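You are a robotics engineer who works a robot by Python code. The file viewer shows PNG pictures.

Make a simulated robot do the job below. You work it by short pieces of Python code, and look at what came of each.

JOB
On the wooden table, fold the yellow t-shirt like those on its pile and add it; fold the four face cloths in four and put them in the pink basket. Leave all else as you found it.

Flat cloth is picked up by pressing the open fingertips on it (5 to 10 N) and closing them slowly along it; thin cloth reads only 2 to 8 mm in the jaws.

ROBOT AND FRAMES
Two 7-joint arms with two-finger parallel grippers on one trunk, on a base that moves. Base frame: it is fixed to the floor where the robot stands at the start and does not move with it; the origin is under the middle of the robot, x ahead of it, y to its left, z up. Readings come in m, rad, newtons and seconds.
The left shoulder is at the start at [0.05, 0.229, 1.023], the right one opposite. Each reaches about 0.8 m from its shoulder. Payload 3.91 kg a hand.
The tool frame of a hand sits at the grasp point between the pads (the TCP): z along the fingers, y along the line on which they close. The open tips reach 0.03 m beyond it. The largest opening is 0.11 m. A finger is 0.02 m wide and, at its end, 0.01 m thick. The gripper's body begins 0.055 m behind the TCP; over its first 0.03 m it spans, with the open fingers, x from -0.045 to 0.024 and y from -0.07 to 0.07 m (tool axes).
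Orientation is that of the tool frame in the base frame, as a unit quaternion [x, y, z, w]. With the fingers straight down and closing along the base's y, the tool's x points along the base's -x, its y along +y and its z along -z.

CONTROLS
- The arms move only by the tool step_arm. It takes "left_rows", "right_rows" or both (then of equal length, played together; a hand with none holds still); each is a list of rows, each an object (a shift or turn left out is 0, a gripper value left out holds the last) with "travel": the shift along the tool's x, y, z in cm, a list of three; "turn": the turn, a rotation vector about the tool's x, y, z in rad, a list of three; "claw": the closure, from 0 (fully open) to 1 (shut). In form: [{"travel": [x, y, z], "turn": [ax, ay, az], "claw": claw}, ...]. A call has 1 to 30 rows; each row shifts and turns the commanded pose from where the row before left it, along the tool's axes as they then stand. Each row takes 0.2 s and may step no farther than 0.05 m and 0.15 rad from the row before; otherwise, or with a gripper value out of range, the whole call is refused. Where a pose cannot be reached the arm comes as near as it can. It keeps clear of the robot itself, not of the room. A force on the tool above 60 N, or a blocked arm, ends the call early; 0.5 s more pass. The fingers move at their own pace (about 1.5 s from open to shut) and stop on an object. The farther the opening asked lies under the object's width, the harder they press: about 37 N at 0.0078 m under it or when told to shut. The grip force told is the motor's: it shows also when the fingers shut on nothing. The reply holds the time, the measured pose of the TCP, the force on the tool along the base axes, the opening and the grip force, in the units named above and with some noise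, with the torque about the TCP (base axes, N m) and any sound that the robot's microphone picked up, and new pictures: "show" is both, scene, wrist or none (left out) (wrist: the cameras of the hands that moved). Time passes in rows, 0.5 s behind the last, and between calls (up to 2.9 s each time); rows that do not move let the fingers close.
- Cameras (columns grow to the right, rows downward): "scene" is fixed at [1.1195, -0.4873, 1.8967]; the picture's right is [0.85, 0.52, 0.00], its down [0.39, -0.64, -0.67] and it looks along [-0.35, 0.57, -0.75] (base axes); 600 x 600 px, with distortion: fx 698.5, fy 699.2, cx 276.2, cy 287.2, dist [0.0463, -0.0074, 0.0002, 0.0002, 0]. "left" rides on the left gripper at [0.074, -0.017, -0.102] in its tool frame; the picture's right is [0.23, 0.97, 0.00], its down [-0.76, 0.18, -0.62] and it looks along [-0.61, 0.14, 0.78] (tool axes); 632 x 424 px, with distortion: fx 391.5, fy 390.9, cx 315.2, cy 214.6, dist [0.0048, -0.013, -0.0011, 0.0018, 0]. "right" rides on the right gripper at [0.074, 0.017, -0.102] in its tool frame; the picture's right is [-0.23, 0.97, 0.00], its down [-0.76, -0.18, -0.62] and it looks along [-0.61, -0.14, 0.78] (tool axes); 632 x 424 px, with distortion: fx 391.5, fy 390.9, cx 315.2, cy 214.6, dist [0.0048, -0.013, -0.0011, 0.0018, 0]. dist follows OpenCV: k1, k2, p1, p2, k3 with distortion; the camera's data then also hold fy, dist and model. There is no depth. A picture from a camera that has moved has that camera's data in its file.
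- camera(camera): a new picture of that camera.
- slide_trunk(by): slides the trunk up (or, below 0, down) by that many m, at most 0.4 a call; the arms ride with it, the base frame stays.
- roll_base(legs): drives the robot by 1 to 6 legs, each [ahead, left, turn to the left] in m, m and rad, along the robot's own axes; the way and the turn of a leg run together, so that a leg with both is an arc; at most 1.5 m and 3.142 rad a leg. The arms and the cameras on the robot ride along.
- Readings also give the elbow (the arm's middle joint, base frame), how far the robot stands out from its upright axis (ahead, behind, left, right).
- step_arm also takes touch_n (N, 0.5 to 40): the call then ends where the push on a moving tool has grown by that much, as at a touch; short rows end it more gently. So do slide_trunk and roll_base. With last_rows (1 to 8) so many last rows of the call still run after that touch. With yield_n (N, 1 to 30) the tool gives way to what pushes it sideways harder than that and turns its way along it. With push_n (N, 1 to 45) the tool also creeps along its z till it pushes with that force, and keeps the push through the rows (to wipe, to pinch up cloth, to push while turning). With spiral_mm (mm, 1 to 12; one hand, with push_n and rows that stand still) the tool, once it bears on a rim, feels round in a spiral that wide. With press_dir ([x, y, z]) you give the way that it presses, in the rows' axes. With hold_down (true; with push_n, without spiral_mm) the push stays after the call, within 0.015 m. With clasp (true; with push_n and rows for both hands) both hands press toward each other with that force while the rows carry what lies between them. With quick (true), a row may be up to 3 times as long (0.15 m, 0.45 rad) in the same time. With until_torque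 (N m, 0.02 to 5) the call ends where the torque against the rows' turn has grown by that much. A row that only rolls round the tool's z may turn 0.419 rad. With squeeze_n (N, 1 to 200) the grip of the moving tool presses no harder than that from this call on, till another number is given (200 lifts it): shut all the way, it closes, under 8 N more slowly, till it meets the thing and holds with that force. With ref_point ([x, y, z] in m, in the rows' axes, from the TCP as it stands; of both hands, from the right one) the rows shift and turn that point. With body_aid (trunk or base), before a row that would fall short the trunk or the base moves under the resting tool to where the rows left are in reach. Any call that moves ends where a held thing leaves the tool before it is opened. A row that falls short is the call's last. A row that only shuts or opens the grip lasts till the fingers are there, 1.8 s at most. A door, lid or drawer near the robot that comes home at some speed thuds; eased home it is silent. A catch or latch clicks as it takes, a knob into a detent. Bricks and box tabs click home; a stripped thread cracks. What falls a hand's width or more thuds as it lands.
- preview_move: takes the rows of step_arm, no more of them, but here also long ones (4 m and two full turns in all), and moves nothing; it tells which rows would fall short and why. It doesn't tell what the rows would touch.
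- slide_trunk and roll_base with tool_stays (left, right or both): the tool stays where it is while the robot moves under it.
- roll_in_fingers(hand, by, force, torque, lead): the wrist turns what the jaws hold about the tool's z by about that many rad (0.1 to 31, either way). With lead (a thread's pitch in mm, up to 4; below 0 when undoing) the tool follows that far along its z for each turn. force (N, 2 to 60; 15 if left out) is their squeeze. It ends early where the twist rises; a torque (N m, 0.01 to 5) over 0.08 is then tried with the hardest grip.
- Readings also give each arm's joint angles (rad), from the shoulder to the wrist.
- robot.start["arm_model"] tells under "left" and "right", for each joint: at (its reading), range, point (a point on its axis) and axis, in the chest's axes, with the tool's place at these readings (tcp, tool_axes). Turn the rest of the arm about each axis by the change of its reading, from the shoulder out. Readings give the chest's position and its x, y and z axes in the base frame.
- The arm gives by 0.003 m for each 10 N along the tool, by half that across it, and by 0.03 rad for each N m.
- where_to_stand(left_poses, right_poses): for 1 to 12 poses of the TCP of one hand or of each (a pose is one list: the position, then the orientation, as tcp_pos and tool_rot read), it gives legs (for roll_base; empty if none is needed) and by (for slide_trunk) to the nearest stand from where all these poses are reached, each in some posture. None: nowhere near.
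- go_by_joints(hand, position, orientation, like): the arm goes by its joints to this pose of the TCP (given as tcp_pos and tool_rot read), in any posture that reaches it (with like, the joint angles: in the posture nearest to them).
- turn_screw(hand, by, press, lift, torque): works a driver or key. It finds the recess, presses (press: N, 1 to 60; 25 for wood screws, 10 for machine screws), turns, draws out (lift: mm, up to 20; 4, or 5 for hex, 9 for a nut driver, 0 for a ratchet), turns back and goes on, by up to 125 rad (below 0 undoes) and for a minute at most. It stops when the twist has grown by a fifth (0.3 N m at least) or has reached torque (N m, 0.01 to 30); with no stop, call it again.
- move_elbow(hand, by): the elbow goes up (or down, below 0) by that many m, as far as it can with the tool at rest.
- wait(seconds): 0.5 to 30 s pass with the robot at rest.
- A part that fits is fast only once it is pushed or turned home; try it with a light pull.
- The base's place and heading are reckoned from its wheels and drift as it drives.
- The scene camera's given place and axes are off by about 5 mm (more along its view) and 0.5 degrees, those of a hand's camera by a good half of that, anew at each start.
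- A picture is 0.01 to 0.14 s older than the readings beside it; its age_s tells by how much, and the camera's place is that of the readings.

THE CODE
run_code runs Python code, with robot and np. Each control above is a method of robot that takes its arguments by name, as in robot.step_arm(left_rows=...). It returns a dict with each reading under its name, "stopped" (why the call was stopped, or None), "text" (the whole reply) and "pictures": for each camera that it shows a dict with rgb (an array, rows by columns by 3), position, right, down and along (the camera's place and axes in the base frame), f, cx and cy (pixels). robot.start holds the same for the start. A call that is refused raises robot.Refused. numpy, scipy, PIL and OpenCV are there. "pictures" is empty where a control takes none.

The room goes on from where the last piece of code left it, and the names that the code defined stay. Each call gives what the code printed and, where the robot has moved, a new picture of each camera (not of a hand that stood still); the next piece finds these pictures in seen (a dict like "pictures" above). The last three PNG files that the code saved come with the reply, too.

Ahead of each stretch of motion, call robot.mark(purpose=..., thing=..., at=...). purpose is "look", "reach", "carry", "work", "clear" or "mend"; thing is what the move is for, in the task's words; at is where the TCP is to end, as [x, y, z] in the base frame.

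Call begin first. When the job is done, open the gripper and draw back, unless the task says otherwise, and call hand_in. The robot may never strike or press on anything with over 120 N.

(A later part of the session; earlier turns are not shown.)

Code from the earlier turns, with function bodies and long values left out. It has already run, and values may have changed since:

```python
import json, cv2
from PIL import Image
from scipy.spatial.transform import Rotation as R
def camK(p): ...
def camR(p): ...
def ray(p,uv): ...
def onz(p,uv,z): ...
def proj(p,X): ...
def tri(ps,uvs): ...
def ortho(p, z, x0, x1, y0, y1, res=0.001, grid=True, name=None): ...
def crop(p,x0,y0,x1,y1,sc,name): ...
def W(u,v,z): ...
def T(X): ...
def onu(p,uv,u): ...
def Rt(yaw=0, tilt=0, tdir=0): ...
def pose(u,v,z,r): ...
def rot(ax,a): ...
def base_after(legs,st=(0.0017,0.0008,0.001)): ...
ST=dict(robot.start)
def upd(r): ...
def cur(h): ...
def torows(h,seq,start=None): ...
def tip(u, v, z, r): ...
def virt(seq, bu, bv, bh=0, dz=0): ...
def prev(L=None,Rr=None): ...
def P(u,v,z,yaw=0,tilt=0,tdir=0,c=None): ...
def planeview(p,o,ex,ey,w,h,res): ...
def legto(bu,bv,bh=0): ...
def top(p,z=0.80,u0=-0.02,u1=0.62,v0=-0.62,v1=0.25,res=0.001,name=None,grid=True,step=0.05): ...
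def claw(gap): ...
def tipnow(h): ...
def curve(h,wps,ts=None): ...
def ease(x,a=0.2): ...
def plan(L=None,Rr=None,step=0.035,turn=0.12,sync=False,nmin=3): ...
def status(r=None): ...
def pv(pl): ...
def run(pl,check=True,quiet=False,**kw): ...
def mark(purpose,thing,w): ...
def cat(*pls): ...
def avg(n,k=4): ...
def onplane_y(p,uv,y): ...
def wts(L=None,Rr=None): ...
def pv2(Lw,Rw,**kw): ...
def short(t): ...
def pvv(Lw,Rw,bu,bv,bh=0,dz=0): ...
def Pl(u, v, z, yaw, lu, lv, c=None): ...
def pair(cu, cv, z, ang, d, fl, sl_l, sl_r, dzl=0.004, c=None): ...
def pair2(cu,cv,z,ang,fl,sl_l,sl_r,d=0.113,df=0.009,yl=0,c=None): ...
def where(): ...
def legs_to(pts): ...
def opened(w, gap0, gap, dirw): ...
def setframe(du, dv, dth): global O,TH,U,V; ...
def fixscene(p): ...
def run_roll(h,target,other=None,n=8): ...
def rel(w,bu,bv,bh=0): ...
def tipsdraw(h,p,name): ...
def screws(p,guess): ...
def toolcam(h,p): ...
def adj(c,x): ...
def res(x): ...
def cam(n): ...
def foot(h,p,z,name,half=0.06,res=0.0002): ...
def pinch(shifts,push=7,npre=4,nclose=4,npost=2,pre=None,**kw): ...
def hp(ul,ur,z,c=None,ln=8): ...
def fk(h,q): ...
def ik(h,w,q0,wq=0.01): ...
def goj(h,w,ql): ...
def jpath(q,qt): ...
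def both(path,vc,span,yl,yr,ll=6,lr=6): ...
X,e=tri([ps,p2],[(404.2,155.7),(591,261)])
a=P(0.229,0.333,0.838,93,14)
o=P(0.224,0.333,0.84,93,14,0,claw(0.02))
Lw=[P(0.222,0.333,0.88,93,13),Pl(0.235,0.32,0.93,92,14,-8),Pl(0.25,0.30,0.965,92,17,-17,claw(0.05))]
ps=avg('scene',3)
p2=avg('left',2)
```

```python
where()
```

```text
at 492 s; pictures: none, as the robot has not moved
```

```python
print(where())
for k in ST: 
    if k not in('text','pictures'): print(k,ST[k])
pl_=avg('left');pr_=avg('right');ps_=avg('scene')
Image.fromarray(pl_['rgb']).save('a.png');Image.fromarray(pr_['rgb']).save('b.png');Image.fromarray(ps_['rgb']).resize((1000,1000),Image.LANCZOS).save('c.png')
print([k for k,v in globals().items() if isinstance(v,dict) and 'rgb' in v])
```

```text
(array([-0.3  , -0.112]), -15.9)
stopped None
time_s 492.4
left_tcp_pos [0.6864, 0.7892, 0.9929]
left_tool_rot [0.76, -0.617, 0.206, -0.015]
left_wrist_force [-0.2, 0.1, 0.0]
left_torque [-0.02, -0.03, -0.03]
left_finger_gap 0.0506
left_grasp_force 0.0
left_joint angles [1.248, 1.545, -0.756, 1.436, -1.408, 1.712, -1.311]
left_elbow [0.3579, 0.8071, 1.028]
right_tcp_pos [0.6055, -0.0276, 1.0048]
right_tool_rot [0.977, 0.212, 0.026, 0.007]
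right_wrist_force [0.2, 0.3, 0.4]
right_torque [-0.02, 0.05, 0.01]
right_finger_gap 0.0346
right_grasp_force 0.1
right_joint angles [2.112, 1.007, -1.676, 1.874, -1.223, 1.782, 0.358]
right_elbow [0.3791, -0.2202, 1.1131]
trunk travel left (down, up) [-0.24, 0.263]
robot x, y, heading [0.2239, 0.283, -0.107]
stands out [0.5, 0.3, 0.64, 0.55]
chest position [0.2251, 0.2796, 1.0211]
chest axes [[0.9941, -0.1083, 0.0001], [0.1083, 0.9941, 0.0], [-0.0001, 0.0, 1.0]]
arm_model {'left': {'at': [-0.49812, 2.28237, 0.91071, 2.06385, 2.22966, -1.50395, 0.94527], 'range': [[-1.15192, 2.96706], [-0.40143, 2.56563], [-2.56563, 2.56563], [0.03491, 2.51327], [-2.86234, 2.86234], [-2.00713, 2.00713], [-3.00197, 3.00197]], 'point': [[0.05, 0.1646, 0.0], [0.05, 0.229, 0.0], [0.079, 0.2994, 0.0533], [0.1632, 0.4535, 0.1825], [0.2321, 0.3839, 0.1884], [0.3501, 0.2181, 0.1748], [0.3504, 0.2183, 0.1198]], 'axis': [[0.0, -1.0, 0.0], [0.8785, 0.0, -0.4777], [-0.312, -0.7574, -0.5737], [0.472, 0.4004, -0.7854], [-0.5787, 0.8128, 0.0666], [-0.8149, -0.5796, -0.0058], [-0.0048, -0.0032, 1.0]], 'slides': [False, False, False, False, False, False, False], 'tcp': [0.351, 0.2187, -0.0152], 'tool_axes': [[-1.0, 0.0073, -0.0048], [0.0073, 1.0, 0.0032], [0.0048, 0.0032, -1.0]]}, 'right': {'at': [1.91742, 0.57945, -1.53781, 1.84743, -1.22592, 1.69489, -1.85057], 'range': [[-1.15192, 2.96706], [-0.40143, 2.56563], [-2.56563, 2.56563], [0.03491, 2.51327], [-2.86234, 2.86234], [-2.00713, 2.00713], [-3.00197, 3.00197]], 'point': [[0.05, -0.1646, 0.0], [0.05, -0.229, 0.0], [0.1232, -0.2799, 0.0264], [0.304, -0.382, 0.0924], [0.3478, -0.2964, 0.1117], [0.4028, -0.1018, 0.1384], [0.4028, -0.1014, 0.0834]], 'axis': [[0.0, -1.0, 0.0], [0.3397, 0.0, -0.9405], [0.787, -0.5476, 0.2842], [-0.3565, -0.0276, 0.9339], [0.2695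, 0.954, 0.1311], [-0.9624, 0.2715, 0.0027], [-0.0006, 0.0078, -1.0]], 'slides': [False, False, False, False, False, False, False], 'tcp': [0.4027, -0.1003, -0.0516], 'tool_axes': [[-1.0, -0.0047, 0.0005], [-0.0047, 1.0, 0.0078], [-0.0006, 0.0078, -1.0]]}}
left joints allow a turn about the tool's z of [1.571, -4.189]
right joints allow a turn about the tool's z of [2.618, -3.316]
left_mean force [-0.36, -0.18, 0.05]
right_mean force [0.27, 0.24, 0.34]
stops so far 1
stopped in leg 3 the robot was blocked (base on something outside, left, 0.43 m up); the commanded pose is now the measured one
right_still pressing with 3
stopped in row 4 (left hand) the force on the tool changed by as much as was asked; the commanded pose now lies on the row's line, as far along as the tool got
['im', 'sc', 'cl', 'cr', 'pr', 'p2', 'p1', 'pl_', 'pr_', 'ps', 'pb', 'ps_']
at 492 s; pictures: a.png, b.png, c.png
```

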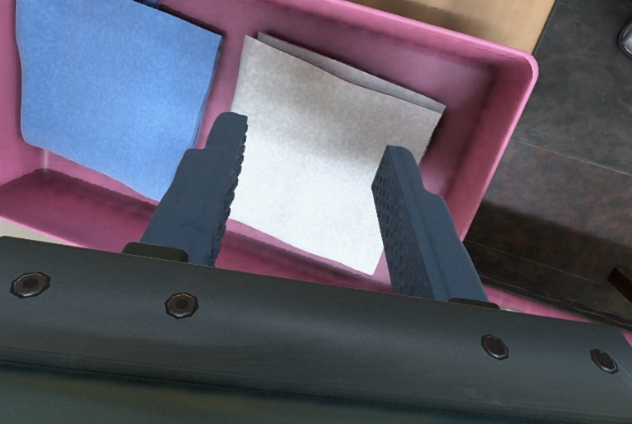

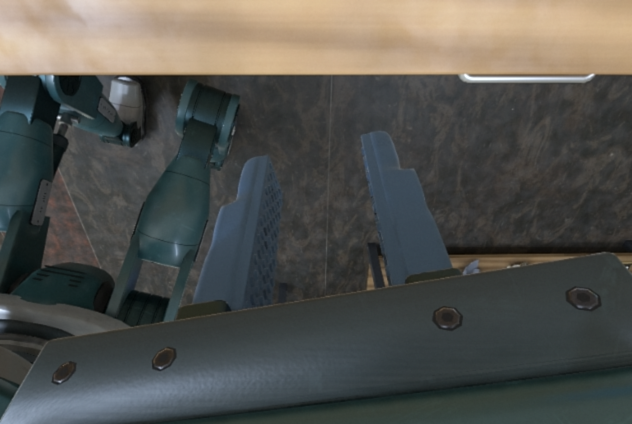

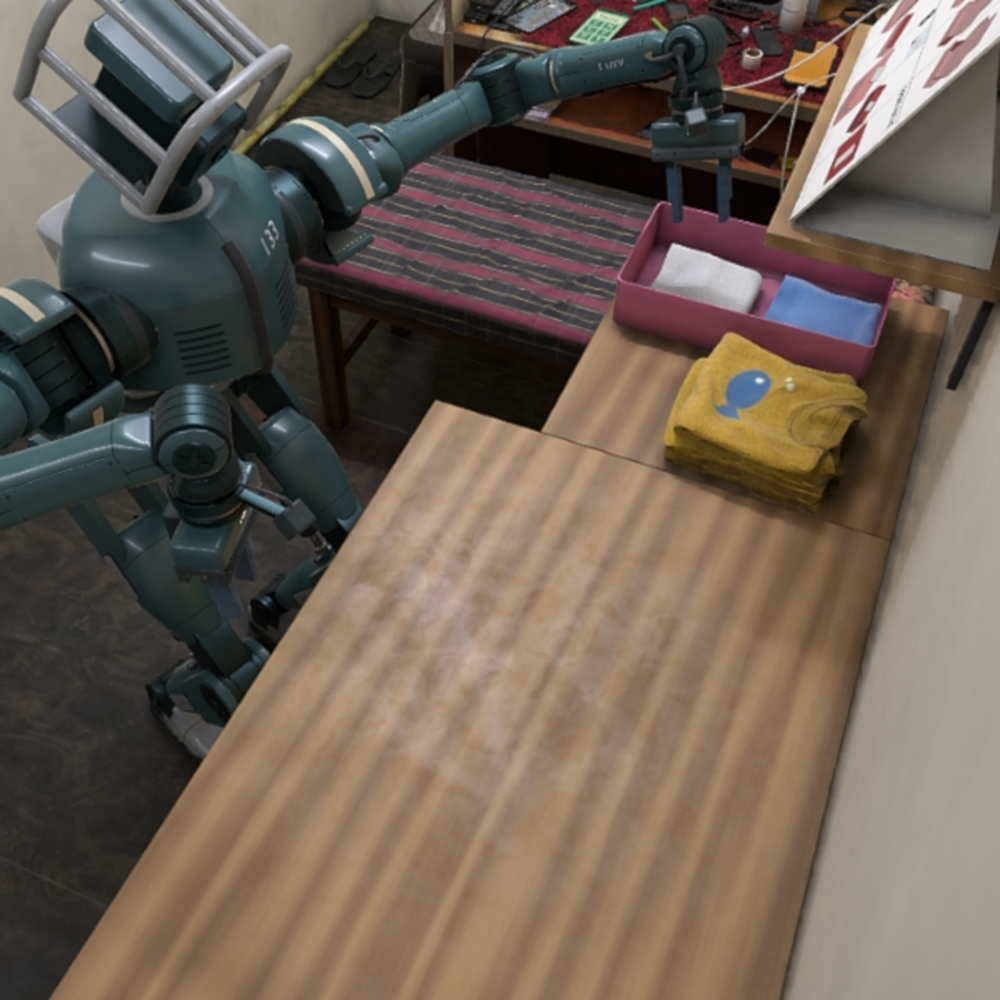

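```python
pl_=avg('left',8);ps_=avg('scene',8)
crop(pl_,0,0,280,220,4,'a.png');crop(ps_,360,110,560,250,6,'b.png')
top(pl_,z=0.83,u0=0.14,u1=0.55,v0=0.20,v1=0.47,res=0.0005,name='c.png')
```

```text
at 492 s; pictures: a.png, b.png, c.png
```

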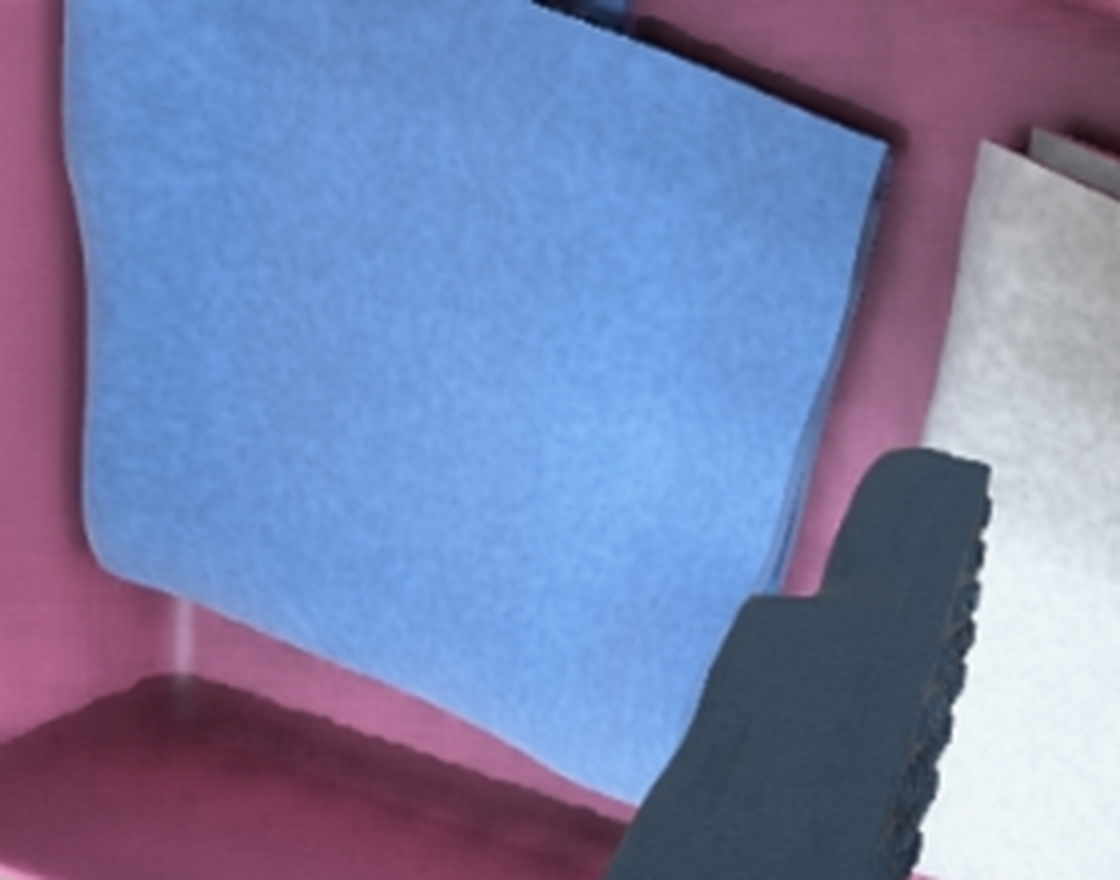

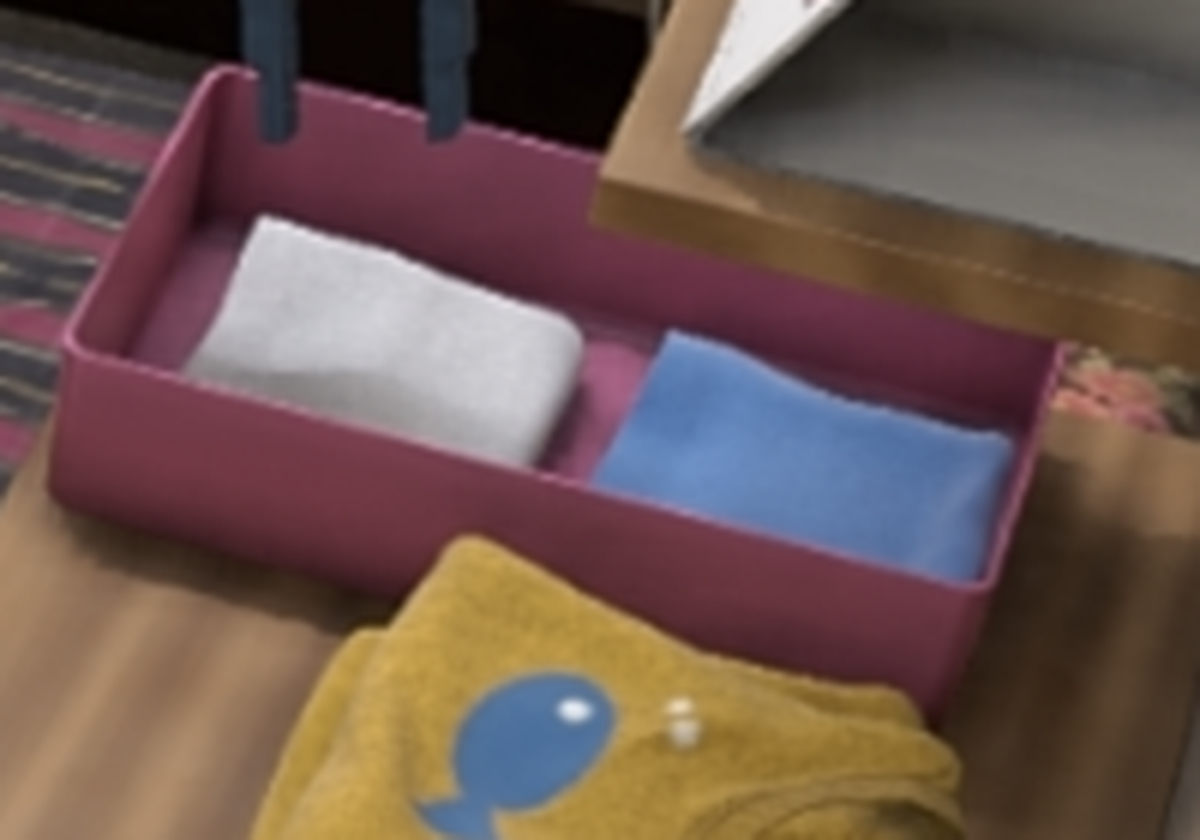

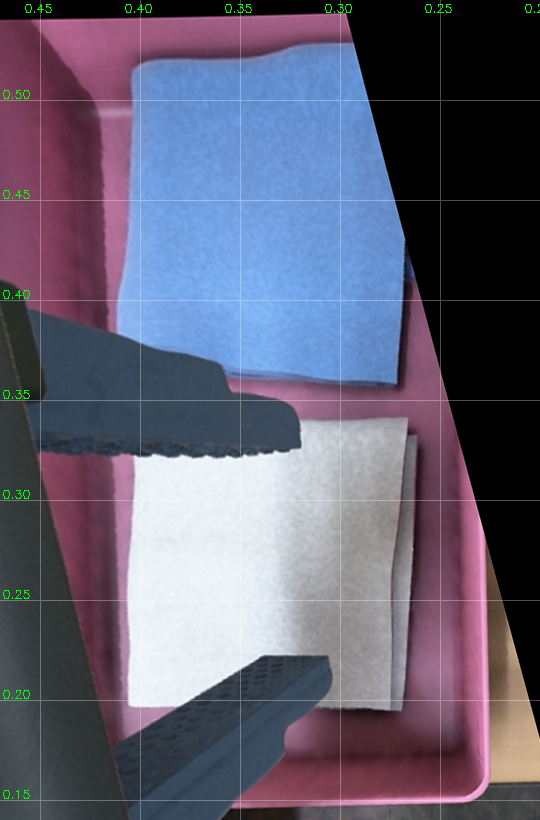

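```python
v1=pl_
w=Pl(0.375,0.255,0.935,92,28,0,claw(0.06))
pl=plan([w]);print(pv(pl)[:200])
mark('look','blue face cloth',w);run(pl)
v2=avg('left',8);Image.fromarray(v2['rgb']).resize((1264,848),Image.LANCZOS).save('a.png')
top(v2,z=0.825,u0=0.30,u1=0.55,v0=0.22,v1=0.45,res=0.0003,name='c.png');print(ST['left_joint angles'])
```

```text
every row is in reach
left tip [0.3757 0.2546 0.9354] F [-0.3, 0.0, 0.3] gap 0.059 grip 0.1 q [1.37, 1.21, -0.92, 1.35, -1.92, 1.54, -1.21] elb [0.01 0.33 1.01]
right tip [ 0.0248 -0.4831  0.9748] F [0.3, 0.3, 0.3] gap 0.0346 grip 0.0 q [2.12, 1.0, -1.67, 1.87, -1.22, 1.78, 0.36] elb [-0.23 -0.63  1.11]
t 493.7 stopped: None
  > left joints allow a turn about the tool's z of: [1.745, -4.712]
  > stops so far: 1
[1.372, 1.211, -0.922, 1.349, -1.918, 1.539, -1.213]
at 494 s; pictures: scene, left, a.png, c.png
```

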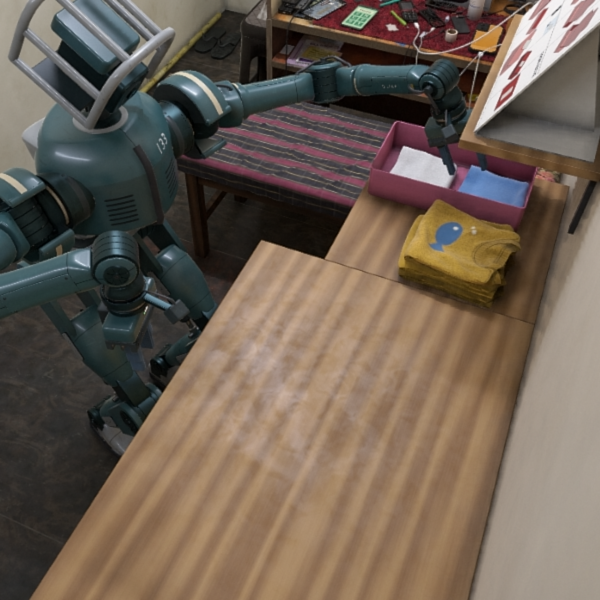

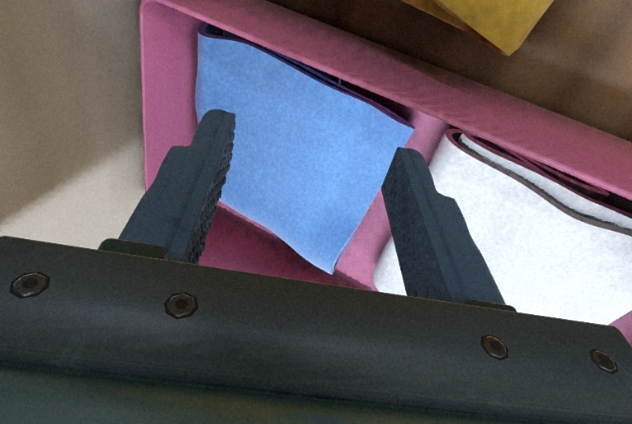

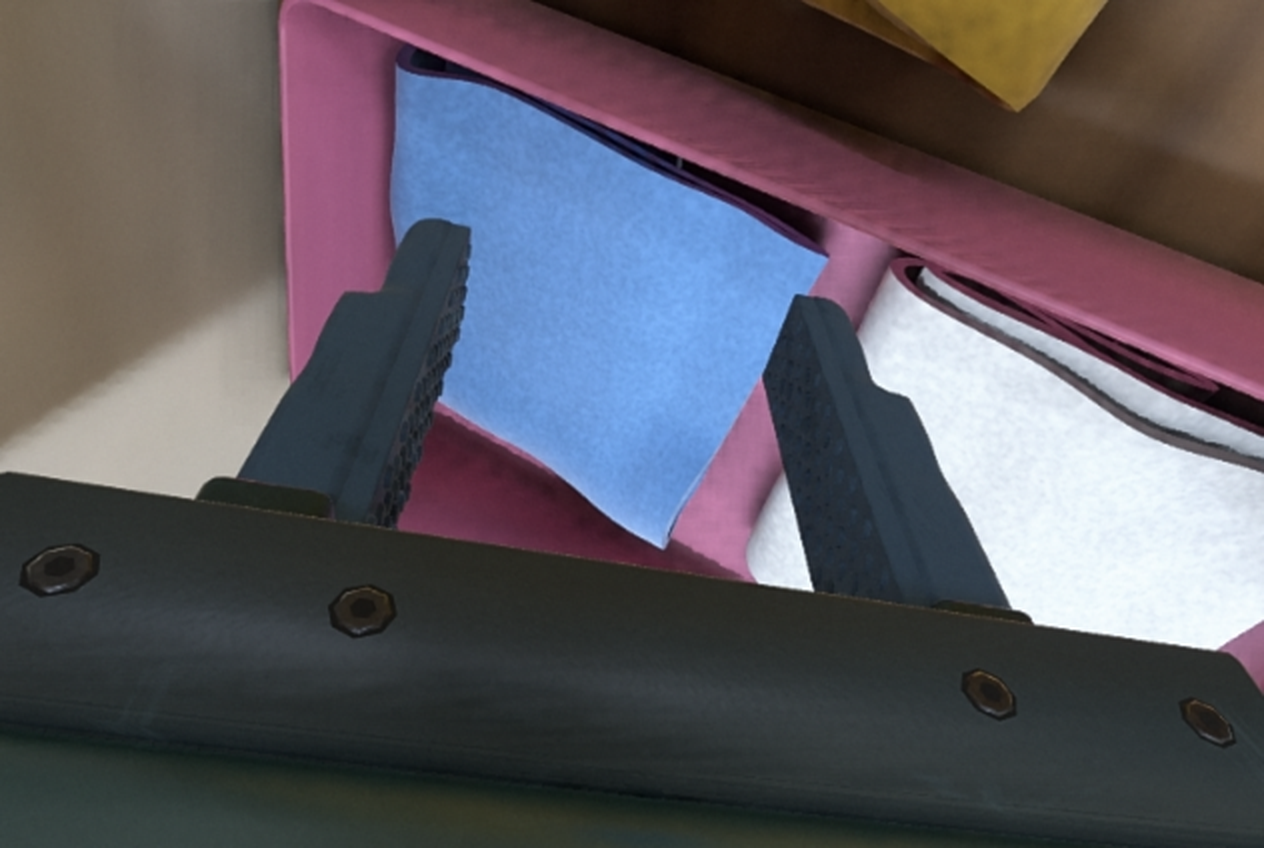

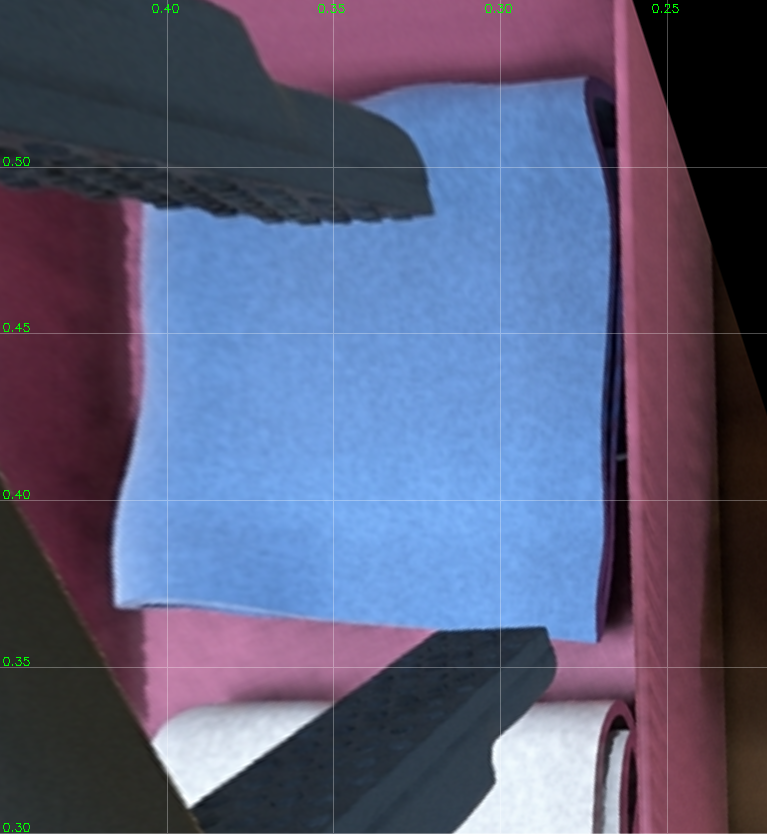

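```python
def avgf(n,k=16):
    ps=[cam(n) for _ in range(k)];p=dict(ps[0]);f=np.mean([q['rgb'] for q in ps],0);p['rgb']=f.round().astype(np.uint8);p['rgbf']=f;return p
def zoom(p,x0,y0,x1,y1,sc,name,g=0.5):
    f=p.get('rgbf',p['rgb'].astype(float))[y0:y1,x0:x1];f=(255*(f/255)**g).astype(np.float32)
    f=cv2.resize(f,None,fx=sc,fy=sc,interpolation=cv2.INTER_CUBIC)
    Image.fromarray(np.clip(f,0,255).astype(np.uint8)).save(name)
v2=avgf('left',24)
zoom(v2,190,10,430,140,6,'a.png',0.45);zoom(v2,430,110,632,250,6,'b.png',0.5)
```

```text
at 494 s; pictures: a.png, b.png
```

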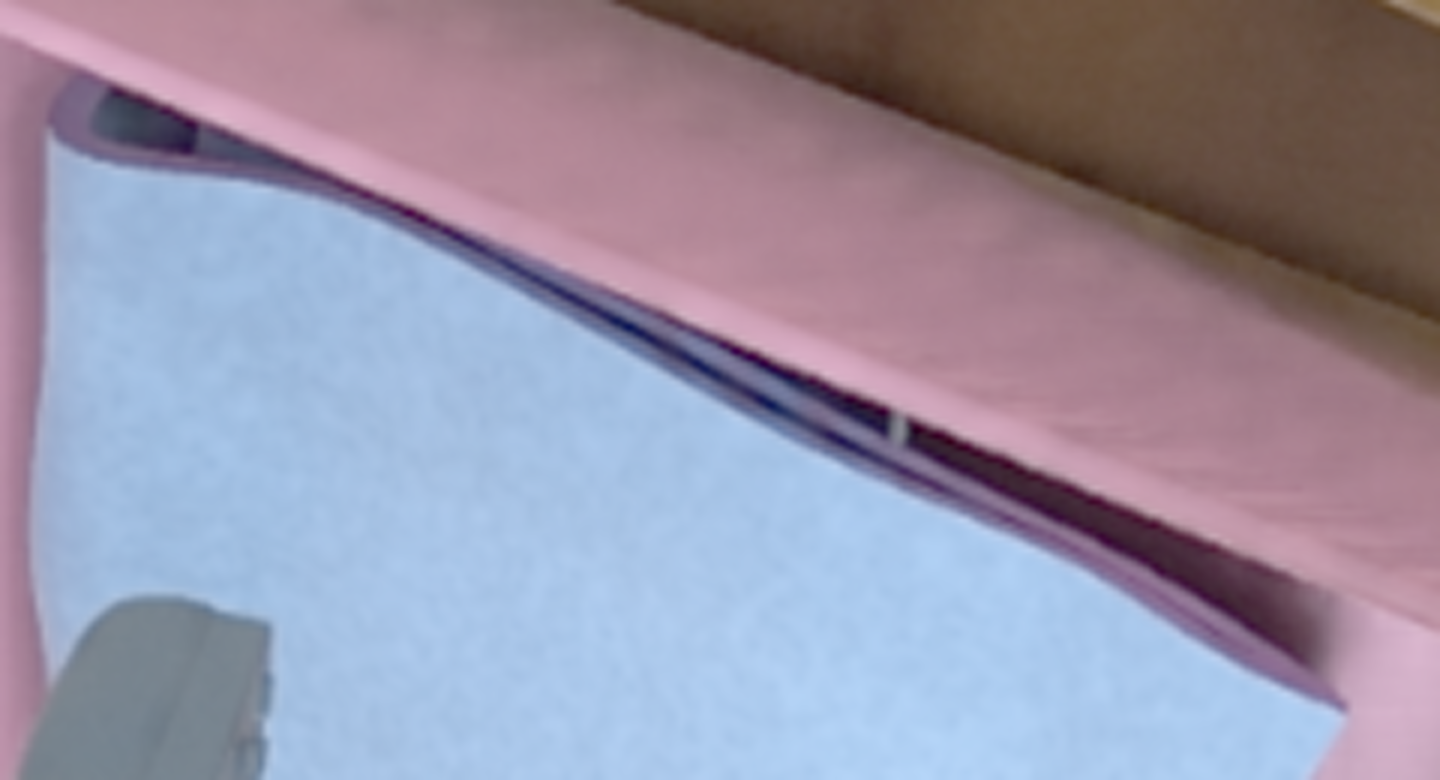

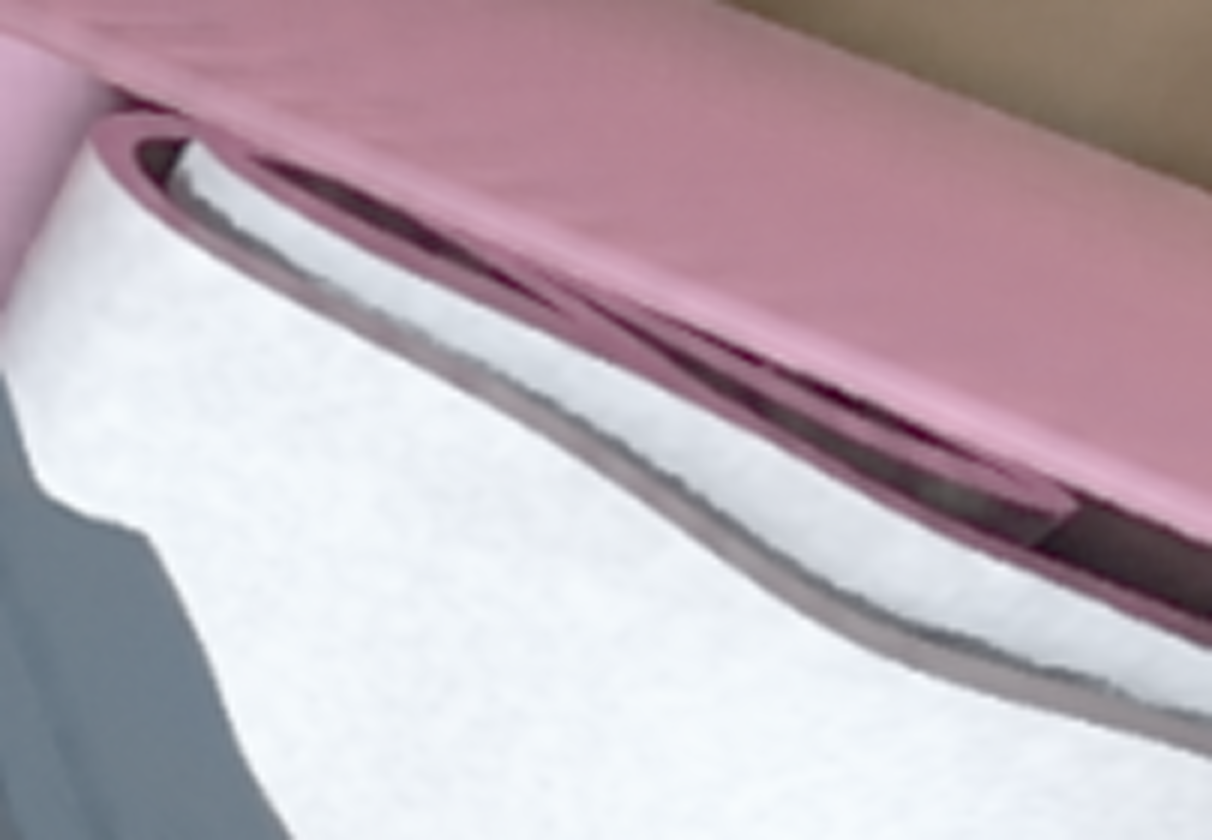

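```python
def TT(X): return np.round(np.r_[T(X)[:2],X[2]],4)
for nm,a,b in[('blue top near -v corner',(221.5,36),(413.5,128)),('white top fold corner',(245.5,35.5),(445,134))]:
    X,e=tri([v1,v2],[np.array(a),np.array(b)]);print(nm,TT(X),e)
print('cam',TT(np.array(v2['position'])),TT(np.array(v1['position'])))
for z in(0.81,0.818,0.826):
    print(z,'lower end v2',TT(onz(v2,np.array([[340,81.]]),z)[0]),'v1',TT(onz(v1,np.array([[157,4.]]),z)[0]),'white lower end',TT(onz(v2,np.array([[609,194.]]),z)[0]),'blue fold',TT(onz(v2,np.array([[198,30.]]),z)[0]))
# plane-sweep height map of both tops
def rect(p,z,box,res=0.0006): 
    g=top(p,z=z,u0=box[0],u1=box[1],v0=box[2],v1=box[3],res=res,grid=False).astype(np.float32).mean(2)
    return cv2.GaussianBlur(g,(0,0),1.0)-cv2.GaussianBlur(g,(0,0),5)
box=(0.19,0.54,0.25,0.42);zs=np.arange(0.805,0.87,0.001);S=[]
for z in zs:
    a=rect(v1,z,box);b=rect(v2,z,box);k=lambda x:cv2.GaussianBlur(x,(0,0),10)
    S.append(k(a*b)/np.sqrt(k(a*a)*k(b*b)+1e-6))
S=np.array(S);H=zs[S.argmax(0)];Q=S.max(0)
for u in np.arange(0.52,0.19,-0.015):
    r=int((box[1]-u)/0.0006);print('%.3f'%u,' '.join(('%.3f'%H[r,int((box[3]-v)/0.0006)] if Q[r,int((box[3]-v)/0.0006)]>0.45 else '  -  ') for v in np.arange(0.40,0.26,-0.015)))
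```

```text
blue top near -v corner [0.3585 0.2713 0.8268] [array([ 1.7, -0.8]), array([-2.1,  0.8])]
white top fold corner [0.3401 0.2658 0.8291] [array([ 1.9, -1. ]), array([-2.5,  1. ])]
cam [0.3304 0.1816 1.0618] [0.227  0.2686 1.1134]
0.81 lower end v2 [0.4178 0.2687 0.81  ] v1 [0.4234 0.265  0.81  ] white lower end [0.2432 0.2632 0.81  ] blue fold [0.5391 0.2788 0.81  ]
0.818 lower end v2 [0.415 0.266 0.818] v1 [0.4182 0.265  0.818 ] white lower end [0.2459 0.2606 0.818 ] blue fold [0.5325 0.2757 0.818 ]
0.826 lower end v2 [0.4122 0.2632 0.826 ] v1 [0.413  0.2651 0.826 ] white lower end [0.2487 0.258  0.826 ] blue fold [0.5259 0.2726 0.826 ]
0.520   -     -     -     -     -     -     -     -     -     -  
0.505   -     -     -     -     -     -     -     -     -     -  
0.490   -     -     -     -     -     -     -     -     -     -  
0.475   -     -     -     -     -     -     -     -   0.805   -  
0.460 0.826   -     -     -     -     -     -     -     -     -  
0.445 0.822   -     -     -     -     -     -     -   0.821   -  
0.430 0.822   -     -     -     -     -     -     -   0.828 0.828
0.415 0.822   -     -     -     -     -     -     -   0.828 0.816
0.400 0.825   -     -     -     -     -     -     -   0.824 0.815
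0.385   -     -     -     -     -     -     -     -   0.822 0.810
0.370   -     -   0.846 0.805 0.835 0.837 0.829 0.826 0.824 0.806
0.355   -     -     -     -     -     -   0.829 0.826   -     -  
0.340   -     -     -     -     -     -     -     -   0.836 0.831
0.325   -     -     -     -     -     -     -     -   0.832 0.829
0.310   -     -     -     -     -     -     -     -   0.832 0.830
0.295   -     -     -     -     -     -     -     -   0.831 0.829
0.280   -     -     -     -     -     -     -     -   0.831 0.827
0.265   -     -     -     -     -     -     -     -   0.833 0.827
0.250   -     -     -     -     -     -     -     -   0.832 0.825
0.235   -     -     -     -     -     -     -     -   0.826 0.822
0.220   -     -     -     -     -     -     -     -     -     -  
0.205   -     -     -     -     -     -     -     -     -     -  
0.190   -     -     -     -     -   0.805   -     -     -     -
at 494 s; pictures: none, as the robot has not moved
```

```python
w=Pl(0.255,0.292,0.872,92,6,0,claw(0.06))
pl=plan([Pl(0.31,0.283,0.915,92,16,0),w]);print(pv(pl)[:200])
mark('look','white face cloth',w);run(pl)
v3=avgf('left',24);Image.fromarray(v3['rgb']).resize((1264,848),Image.LANCZOS).save('a.png')
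zoom(v3,150,0,520,170,4,'b.png',0.5)
top(v3,z=0.815,u0=0.17,u1=0.38,v0=0.23,v1=0.33,res=0.0002,name='c.png',step=0.02);print(ST['left_joint angles'])
```

```text
every row is in reach
left tip [0.255  0.2928 0.8709] F [-0.2, -0.1, 0.4] gap 0.059 grip 0.0 q [1.23, 1.44, -0.96, 1.52, -1.67, 1.73, -1.21] elb [-0.05  0.37  1.01]
right tip [ 0.0247 -0.483   0.9747] F [0.3, 0.3, 0.4] gap 0.0346 grip 0.1 q [2.11, 1.0, -1.67, 1.87, -1.22, 1.78, 0.36] elb [-0.23 -0.63  1.11]
t 495.1 stopped: None
  > left joints allow a turn about the tool's z of: [1.745, -4.189]
  > stops so far: 1
[1.225, 1.44, -0.958, 1.515, -1.667, 1.733, -1.211]
at 495 s; pictures: scene, left, a.png, b.png, c.png
```

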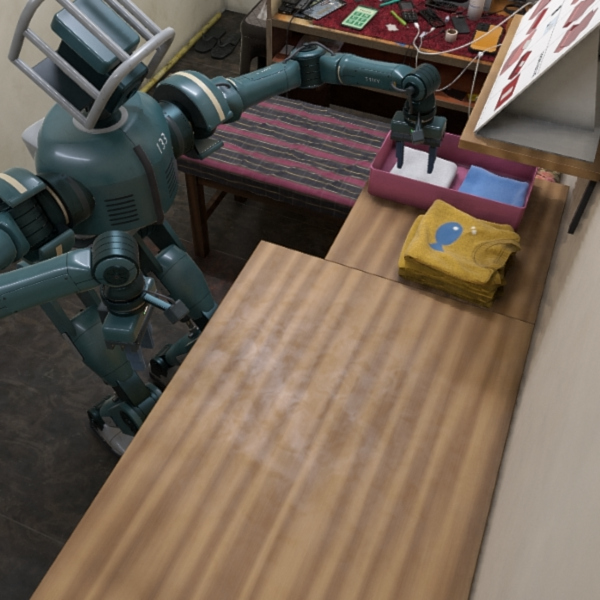

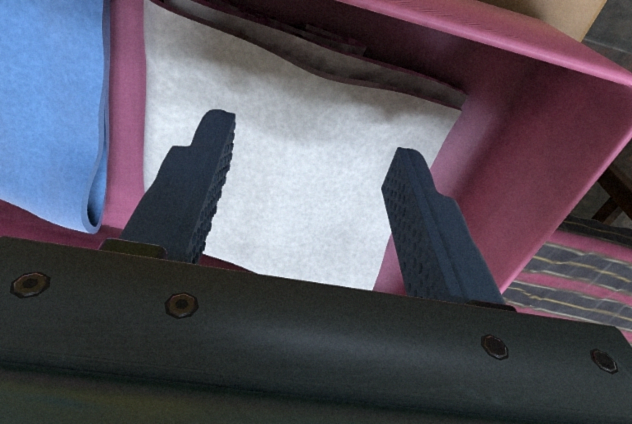

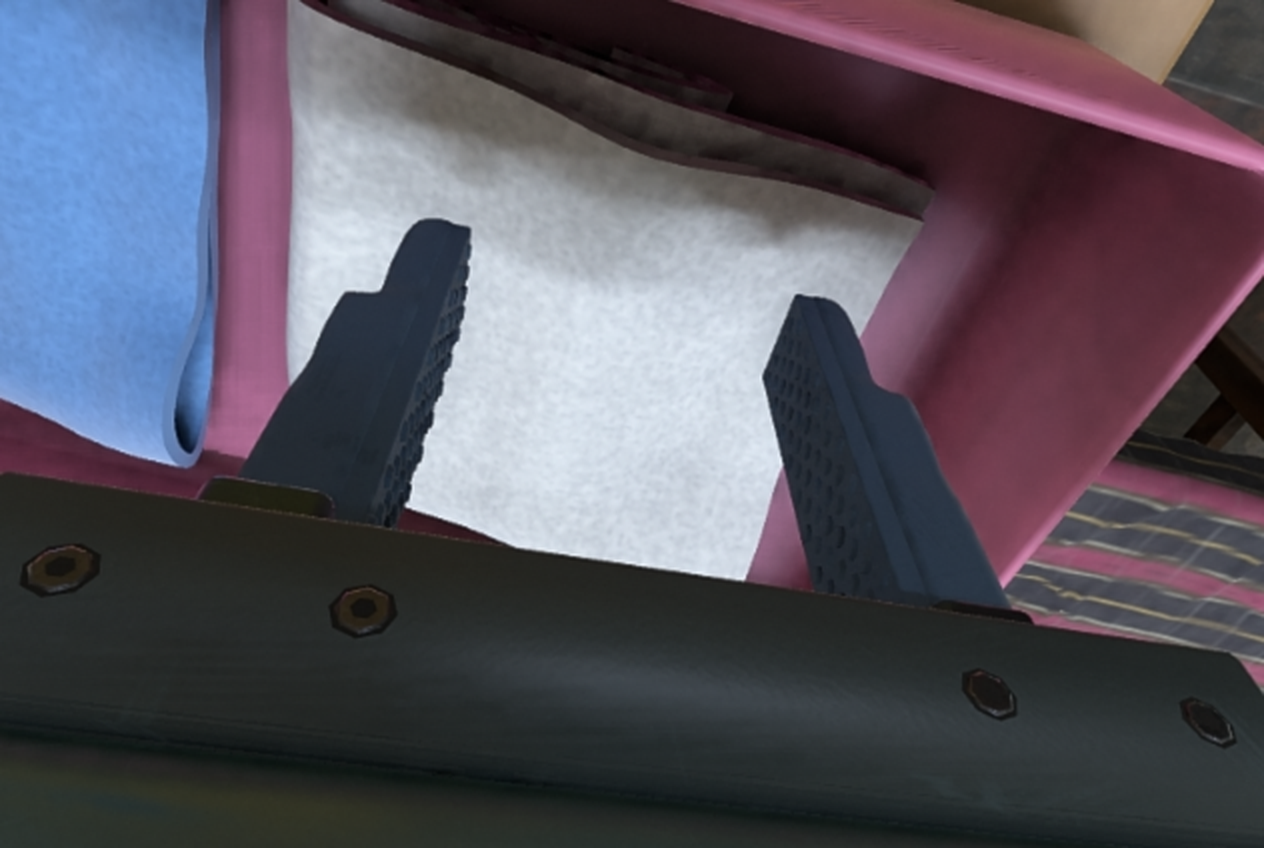

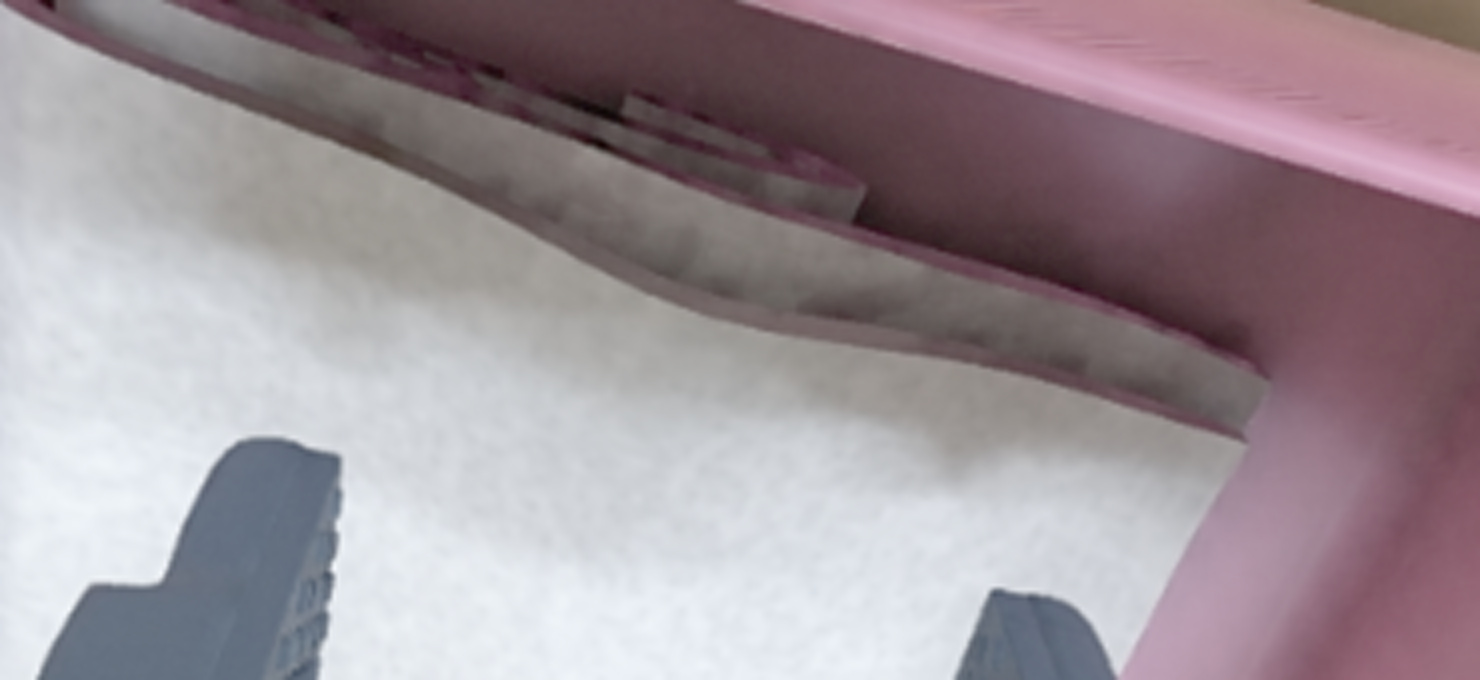

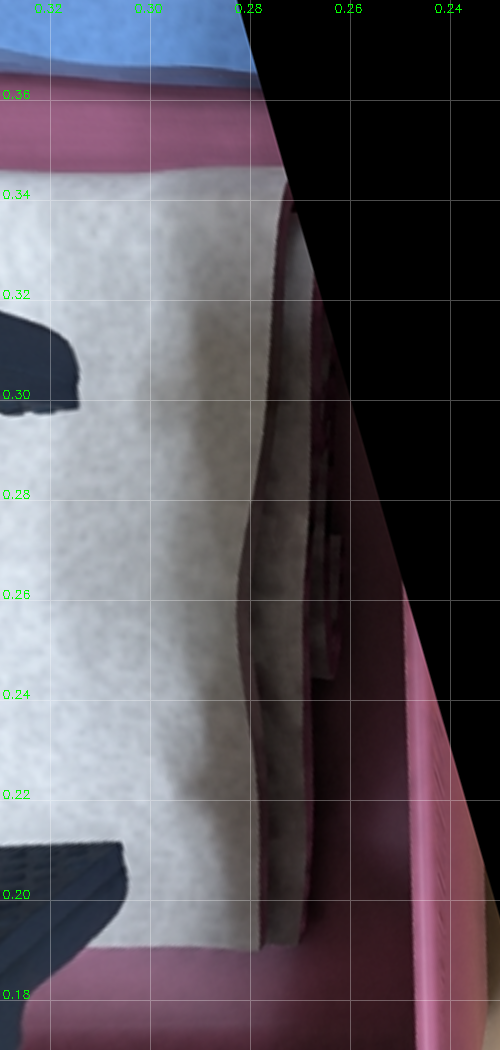

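```python
ps_=avg('scene',6)
top(ps_,z=0.803,u0=-0.05,u1=0.62,v0=-0.2,v1=0.5,res=0.0007,name='a.png')
for px in [(150,3),(142,10),(146,190)]: print(TT(onz(v2,np.array([px],float),0.884)[0]))
# side table front edge from v1, v3
for p,pxs in((v1,[(553,0),(535,48)]),(v3,[(606,0),(584,40)])):
    print([TT(x) for x in onz(p,np.array(pxs,float),0.804)])
```

```text
[0.5121 0.2479 0.884 ]
[0.518  0.2535 0.884 ]
[0.5143 0.3802 0.884 ]
[array([0.1543, 0.1882, 0.804 ]), array([0.1517, 0.2175, 0.804 ])]
[array([0.1522, 0.2189, 0.804 ]), array([0.1506, 0.2353, 0.804 ])]
at 495 s; pictures: a.png
```

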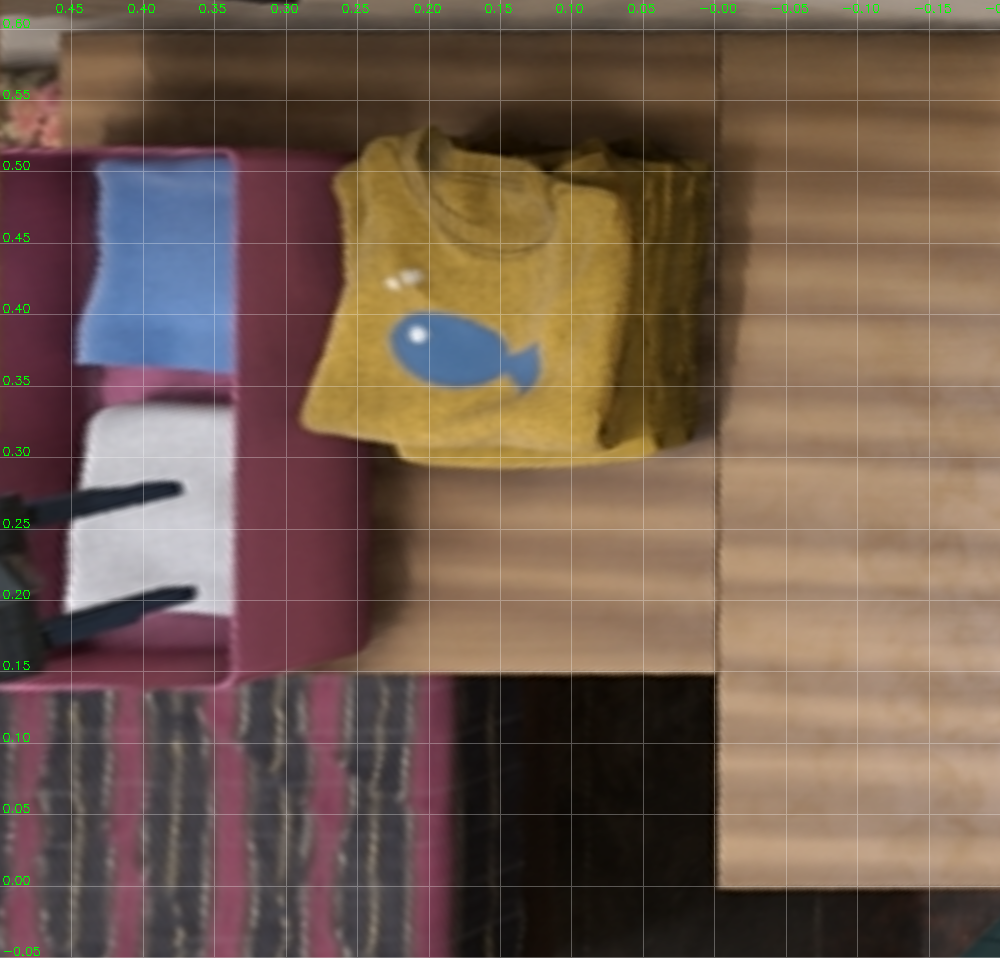

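```python
def dense(ws,n=6):
    out=[]
    for a,b in zip(ws[:-1],ws[1:]):
        d=(a[1].inv()*b[1]).as_rotvec()
        for i in range(1,n+1): out.append((a[0]+(b[0]-a[0])*i/n,a[1]*R.from_rotvec(d*i/n),b[2] if len(b)>2 else None))
    return out
def seq(y):
    A=[P(0.33,0.33,0.90,(92+y)/2,20),P(0.385,0.335,0.83,y,22)]
    B=[P(0.34,0.335,0.92,y,25),P(0.26,0.33,1.05,y,28),P(0.20,0.31,1.15,y,28),P(0.10,0.16,1.15,y,22),P(0.09,0.115,1.05,y,15),P(0.13,0.115,0.97,y,10),P(0.26,0.115,0.93,y,10),P(0.2,0.115,0.88,y,10),P(0.145,0.115,0.83,y,10)]
    F=[P(0.11,0.115,0.87,(y+90)/2,30),P(0.10,0.115,0.83,90,50),P(0.15,0.115,0.815,90,50),P(0.2,0.12,0.95,90,35),P(0.25,0.2,1.02,90,35),P(0.3,0.33,1.0,90,38),P(0.44,0.335,0.9,90,45),P(0.385,0.335,0.825,90,40)]
    return A+B+F
bu,bv,bh=-0.30,-0.112,-15.9
for y in(2,180):
  for dz in(0,0.08,0.14,0.2):
    print(y,dz,short(pvv(seq(y),None,bu,bv,bh,dz)))
```

```text
2 0 left : row 6, 7, 12, 13, 14, 15 (row 6: joint 1, 6 at its end (1 is at the shoulder); short by 0.162 m and 0.105 rad; another posture of the arm reac
2 0.08 left : row 6, 12, 13, 14, 15 (row 6: joint 1, 6 at its end (1 is at the shoulder); short by 0.112 m and 0.07 rad; another posture of the arm reaches 
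2 0.14 left : row 2, 12, 13, 14, 15 (row 2: joint 7 at its end (1 is at the shoulder); short by 0.006 m and 0.052 rad; another posture of the arm reaches th
2 0.2 left : row 2, 3, 13, 14, 15 (row 2: joint 7 at its end (1 is at the shoulder); short by 0.011 m and 0.087 rad; another posture of the arm reaches the
180 0 left : row 6, 7, 12, 13, 14, 15 (row 6: joint 1, 6 at its end (1 is at the shoulder); short by 0.162 m and 0.087 rad; another posture of the arm reac
180 0.08 left : row 12, 13, 14, 15 (row 12: joint 4 at its end (1 is at the shoulder); short by 0.019 m and 0.279 rad; another posture of the arm reaches the 
180 0.14 left : row 12, 13, 14, 15 (row 12: joint 4 at its end (1 is at the shoulder); short by 0.009 m and 0.105 rad; another posture of the arm reaches the 
180 0.2 left : row 13, 14, 15 (row 13: joint 5 at its end (1 is at the shoulder); short by 0.046 m and 0.768 rad; another posture of the arm reaches the last
at 495 s; pictures: scene
```

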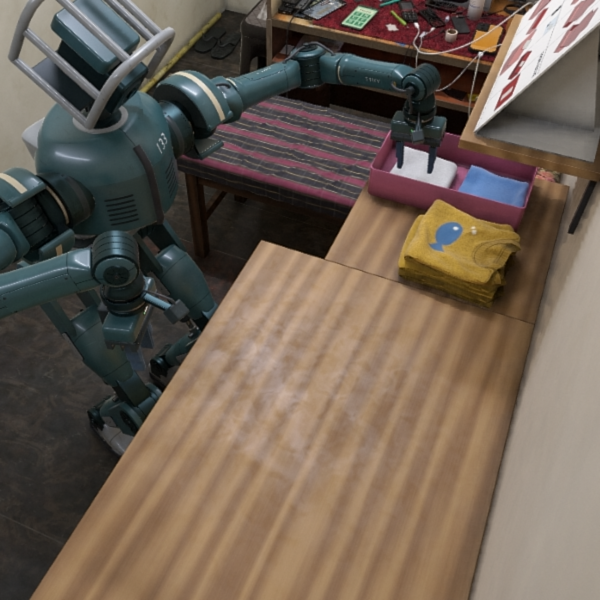

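```python
import re
def seq(y,lp=28):
    A=[P(0.33,0.33,0.90,(92+y)/2,24),P(0.385,0.335,0.83,y,lp)]
    B=[P(0.34,0.335,0.92,y,28),P(0.26,0.33,1.05,y,32),P(0.20,0.31,1.15,y,35),P(0.13,0.2,1.15,y,30),P(0.09,0.115,1.05,y,15),P(0.13,0.115,0.97,y,10),P(0.26,0.115,0.93,y,10),P(0.2,0.115,0.88,y,10),P(0.145,0.115,0.83,y,10)]
    F=[P(0.11,0.115,0.87,(y+90)/2,30),P(0.11,0.115,0.835,90,48),P(0.15,0.115,0.815,90,48),P(0.2,0.12,0.95,90,35),P(0.25,0.2,1.02,90,35),P(0.3,0.33,1.0,90,38),P(0.44,0.335,0.9,90,47),P(0.385,0.335,0.825,90,40)]
    return A+B+F
for bu,bv,bh in[(-0.34,0.0,0),(-0.36,0.03,0),(-0.33,0.05,0),(-0.33,0.08,0),(-0.33,0.03,-10),(-0.35,0.06,-10),(-0.35,0.06,-20),(-0.32,0.08,8)]:
  for y in(2,180):
    print((bu,bv,bh),y,[ (lambda t: 'OK' if 'every row' in t else re.sub(r'.*?short: ','',t.split('(')[0])+re.search(r'\(row.*?: (.{0,14})',t).group(1))(pvv(seq(y),None,bu,bv,bh,dz)) for dz in(0,0.07,0.14)])
```

```text
(-0.34, 0.0, 0) 2 ['OK', 'OK', 'OK']
(-0.34, 0.0, 0) 180 ['OK', 'OK', 'OK']
(-0.36, 0.03, 0) 2 ['OK', 'OK', 'row 2 joint 7 at its']
(-0.36, 0.03, 0) 180 ['OK', 'OK', 'OK']
(-0.33, 0.05, 0) 2 ['OK', 'OK', 'OK']
(-0.33, 0.05, 0) 180 ['OK', 'OK', 'OK']
(-0.33, 0.08, 0) 2 ['OK', 'OK', 'OK']
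(-0.33, 0.08, 0) 180 ['OK', 'OK', 'OK']
(-0.33, 0.03, -10) 2 ['OK', 'OK', 'OK']
(-0.33, 0.03, -10) 180 ['OK', 'OK', 'OK']
(-0.35, 0.06, -10) 2 ['OK', 'OK', 'OK']
(-0.35, 0.06, -10) 180 ['OK', 'OK', 'OK']
(-0.35, 0.06, -20) 2 ['row 13 joint 4 at its', 'OK', 'OK']
(-0.35, 0.06, -20) 180 ['OK', 'OK', 'OK']
(-0.32, 0.08, 8) 2 ['OK', 'OK', 'OK']
(-0.32, 0.08, 8) 180 ['OK', 'OK', 'OK']
at 495 s; pictures: scene
```

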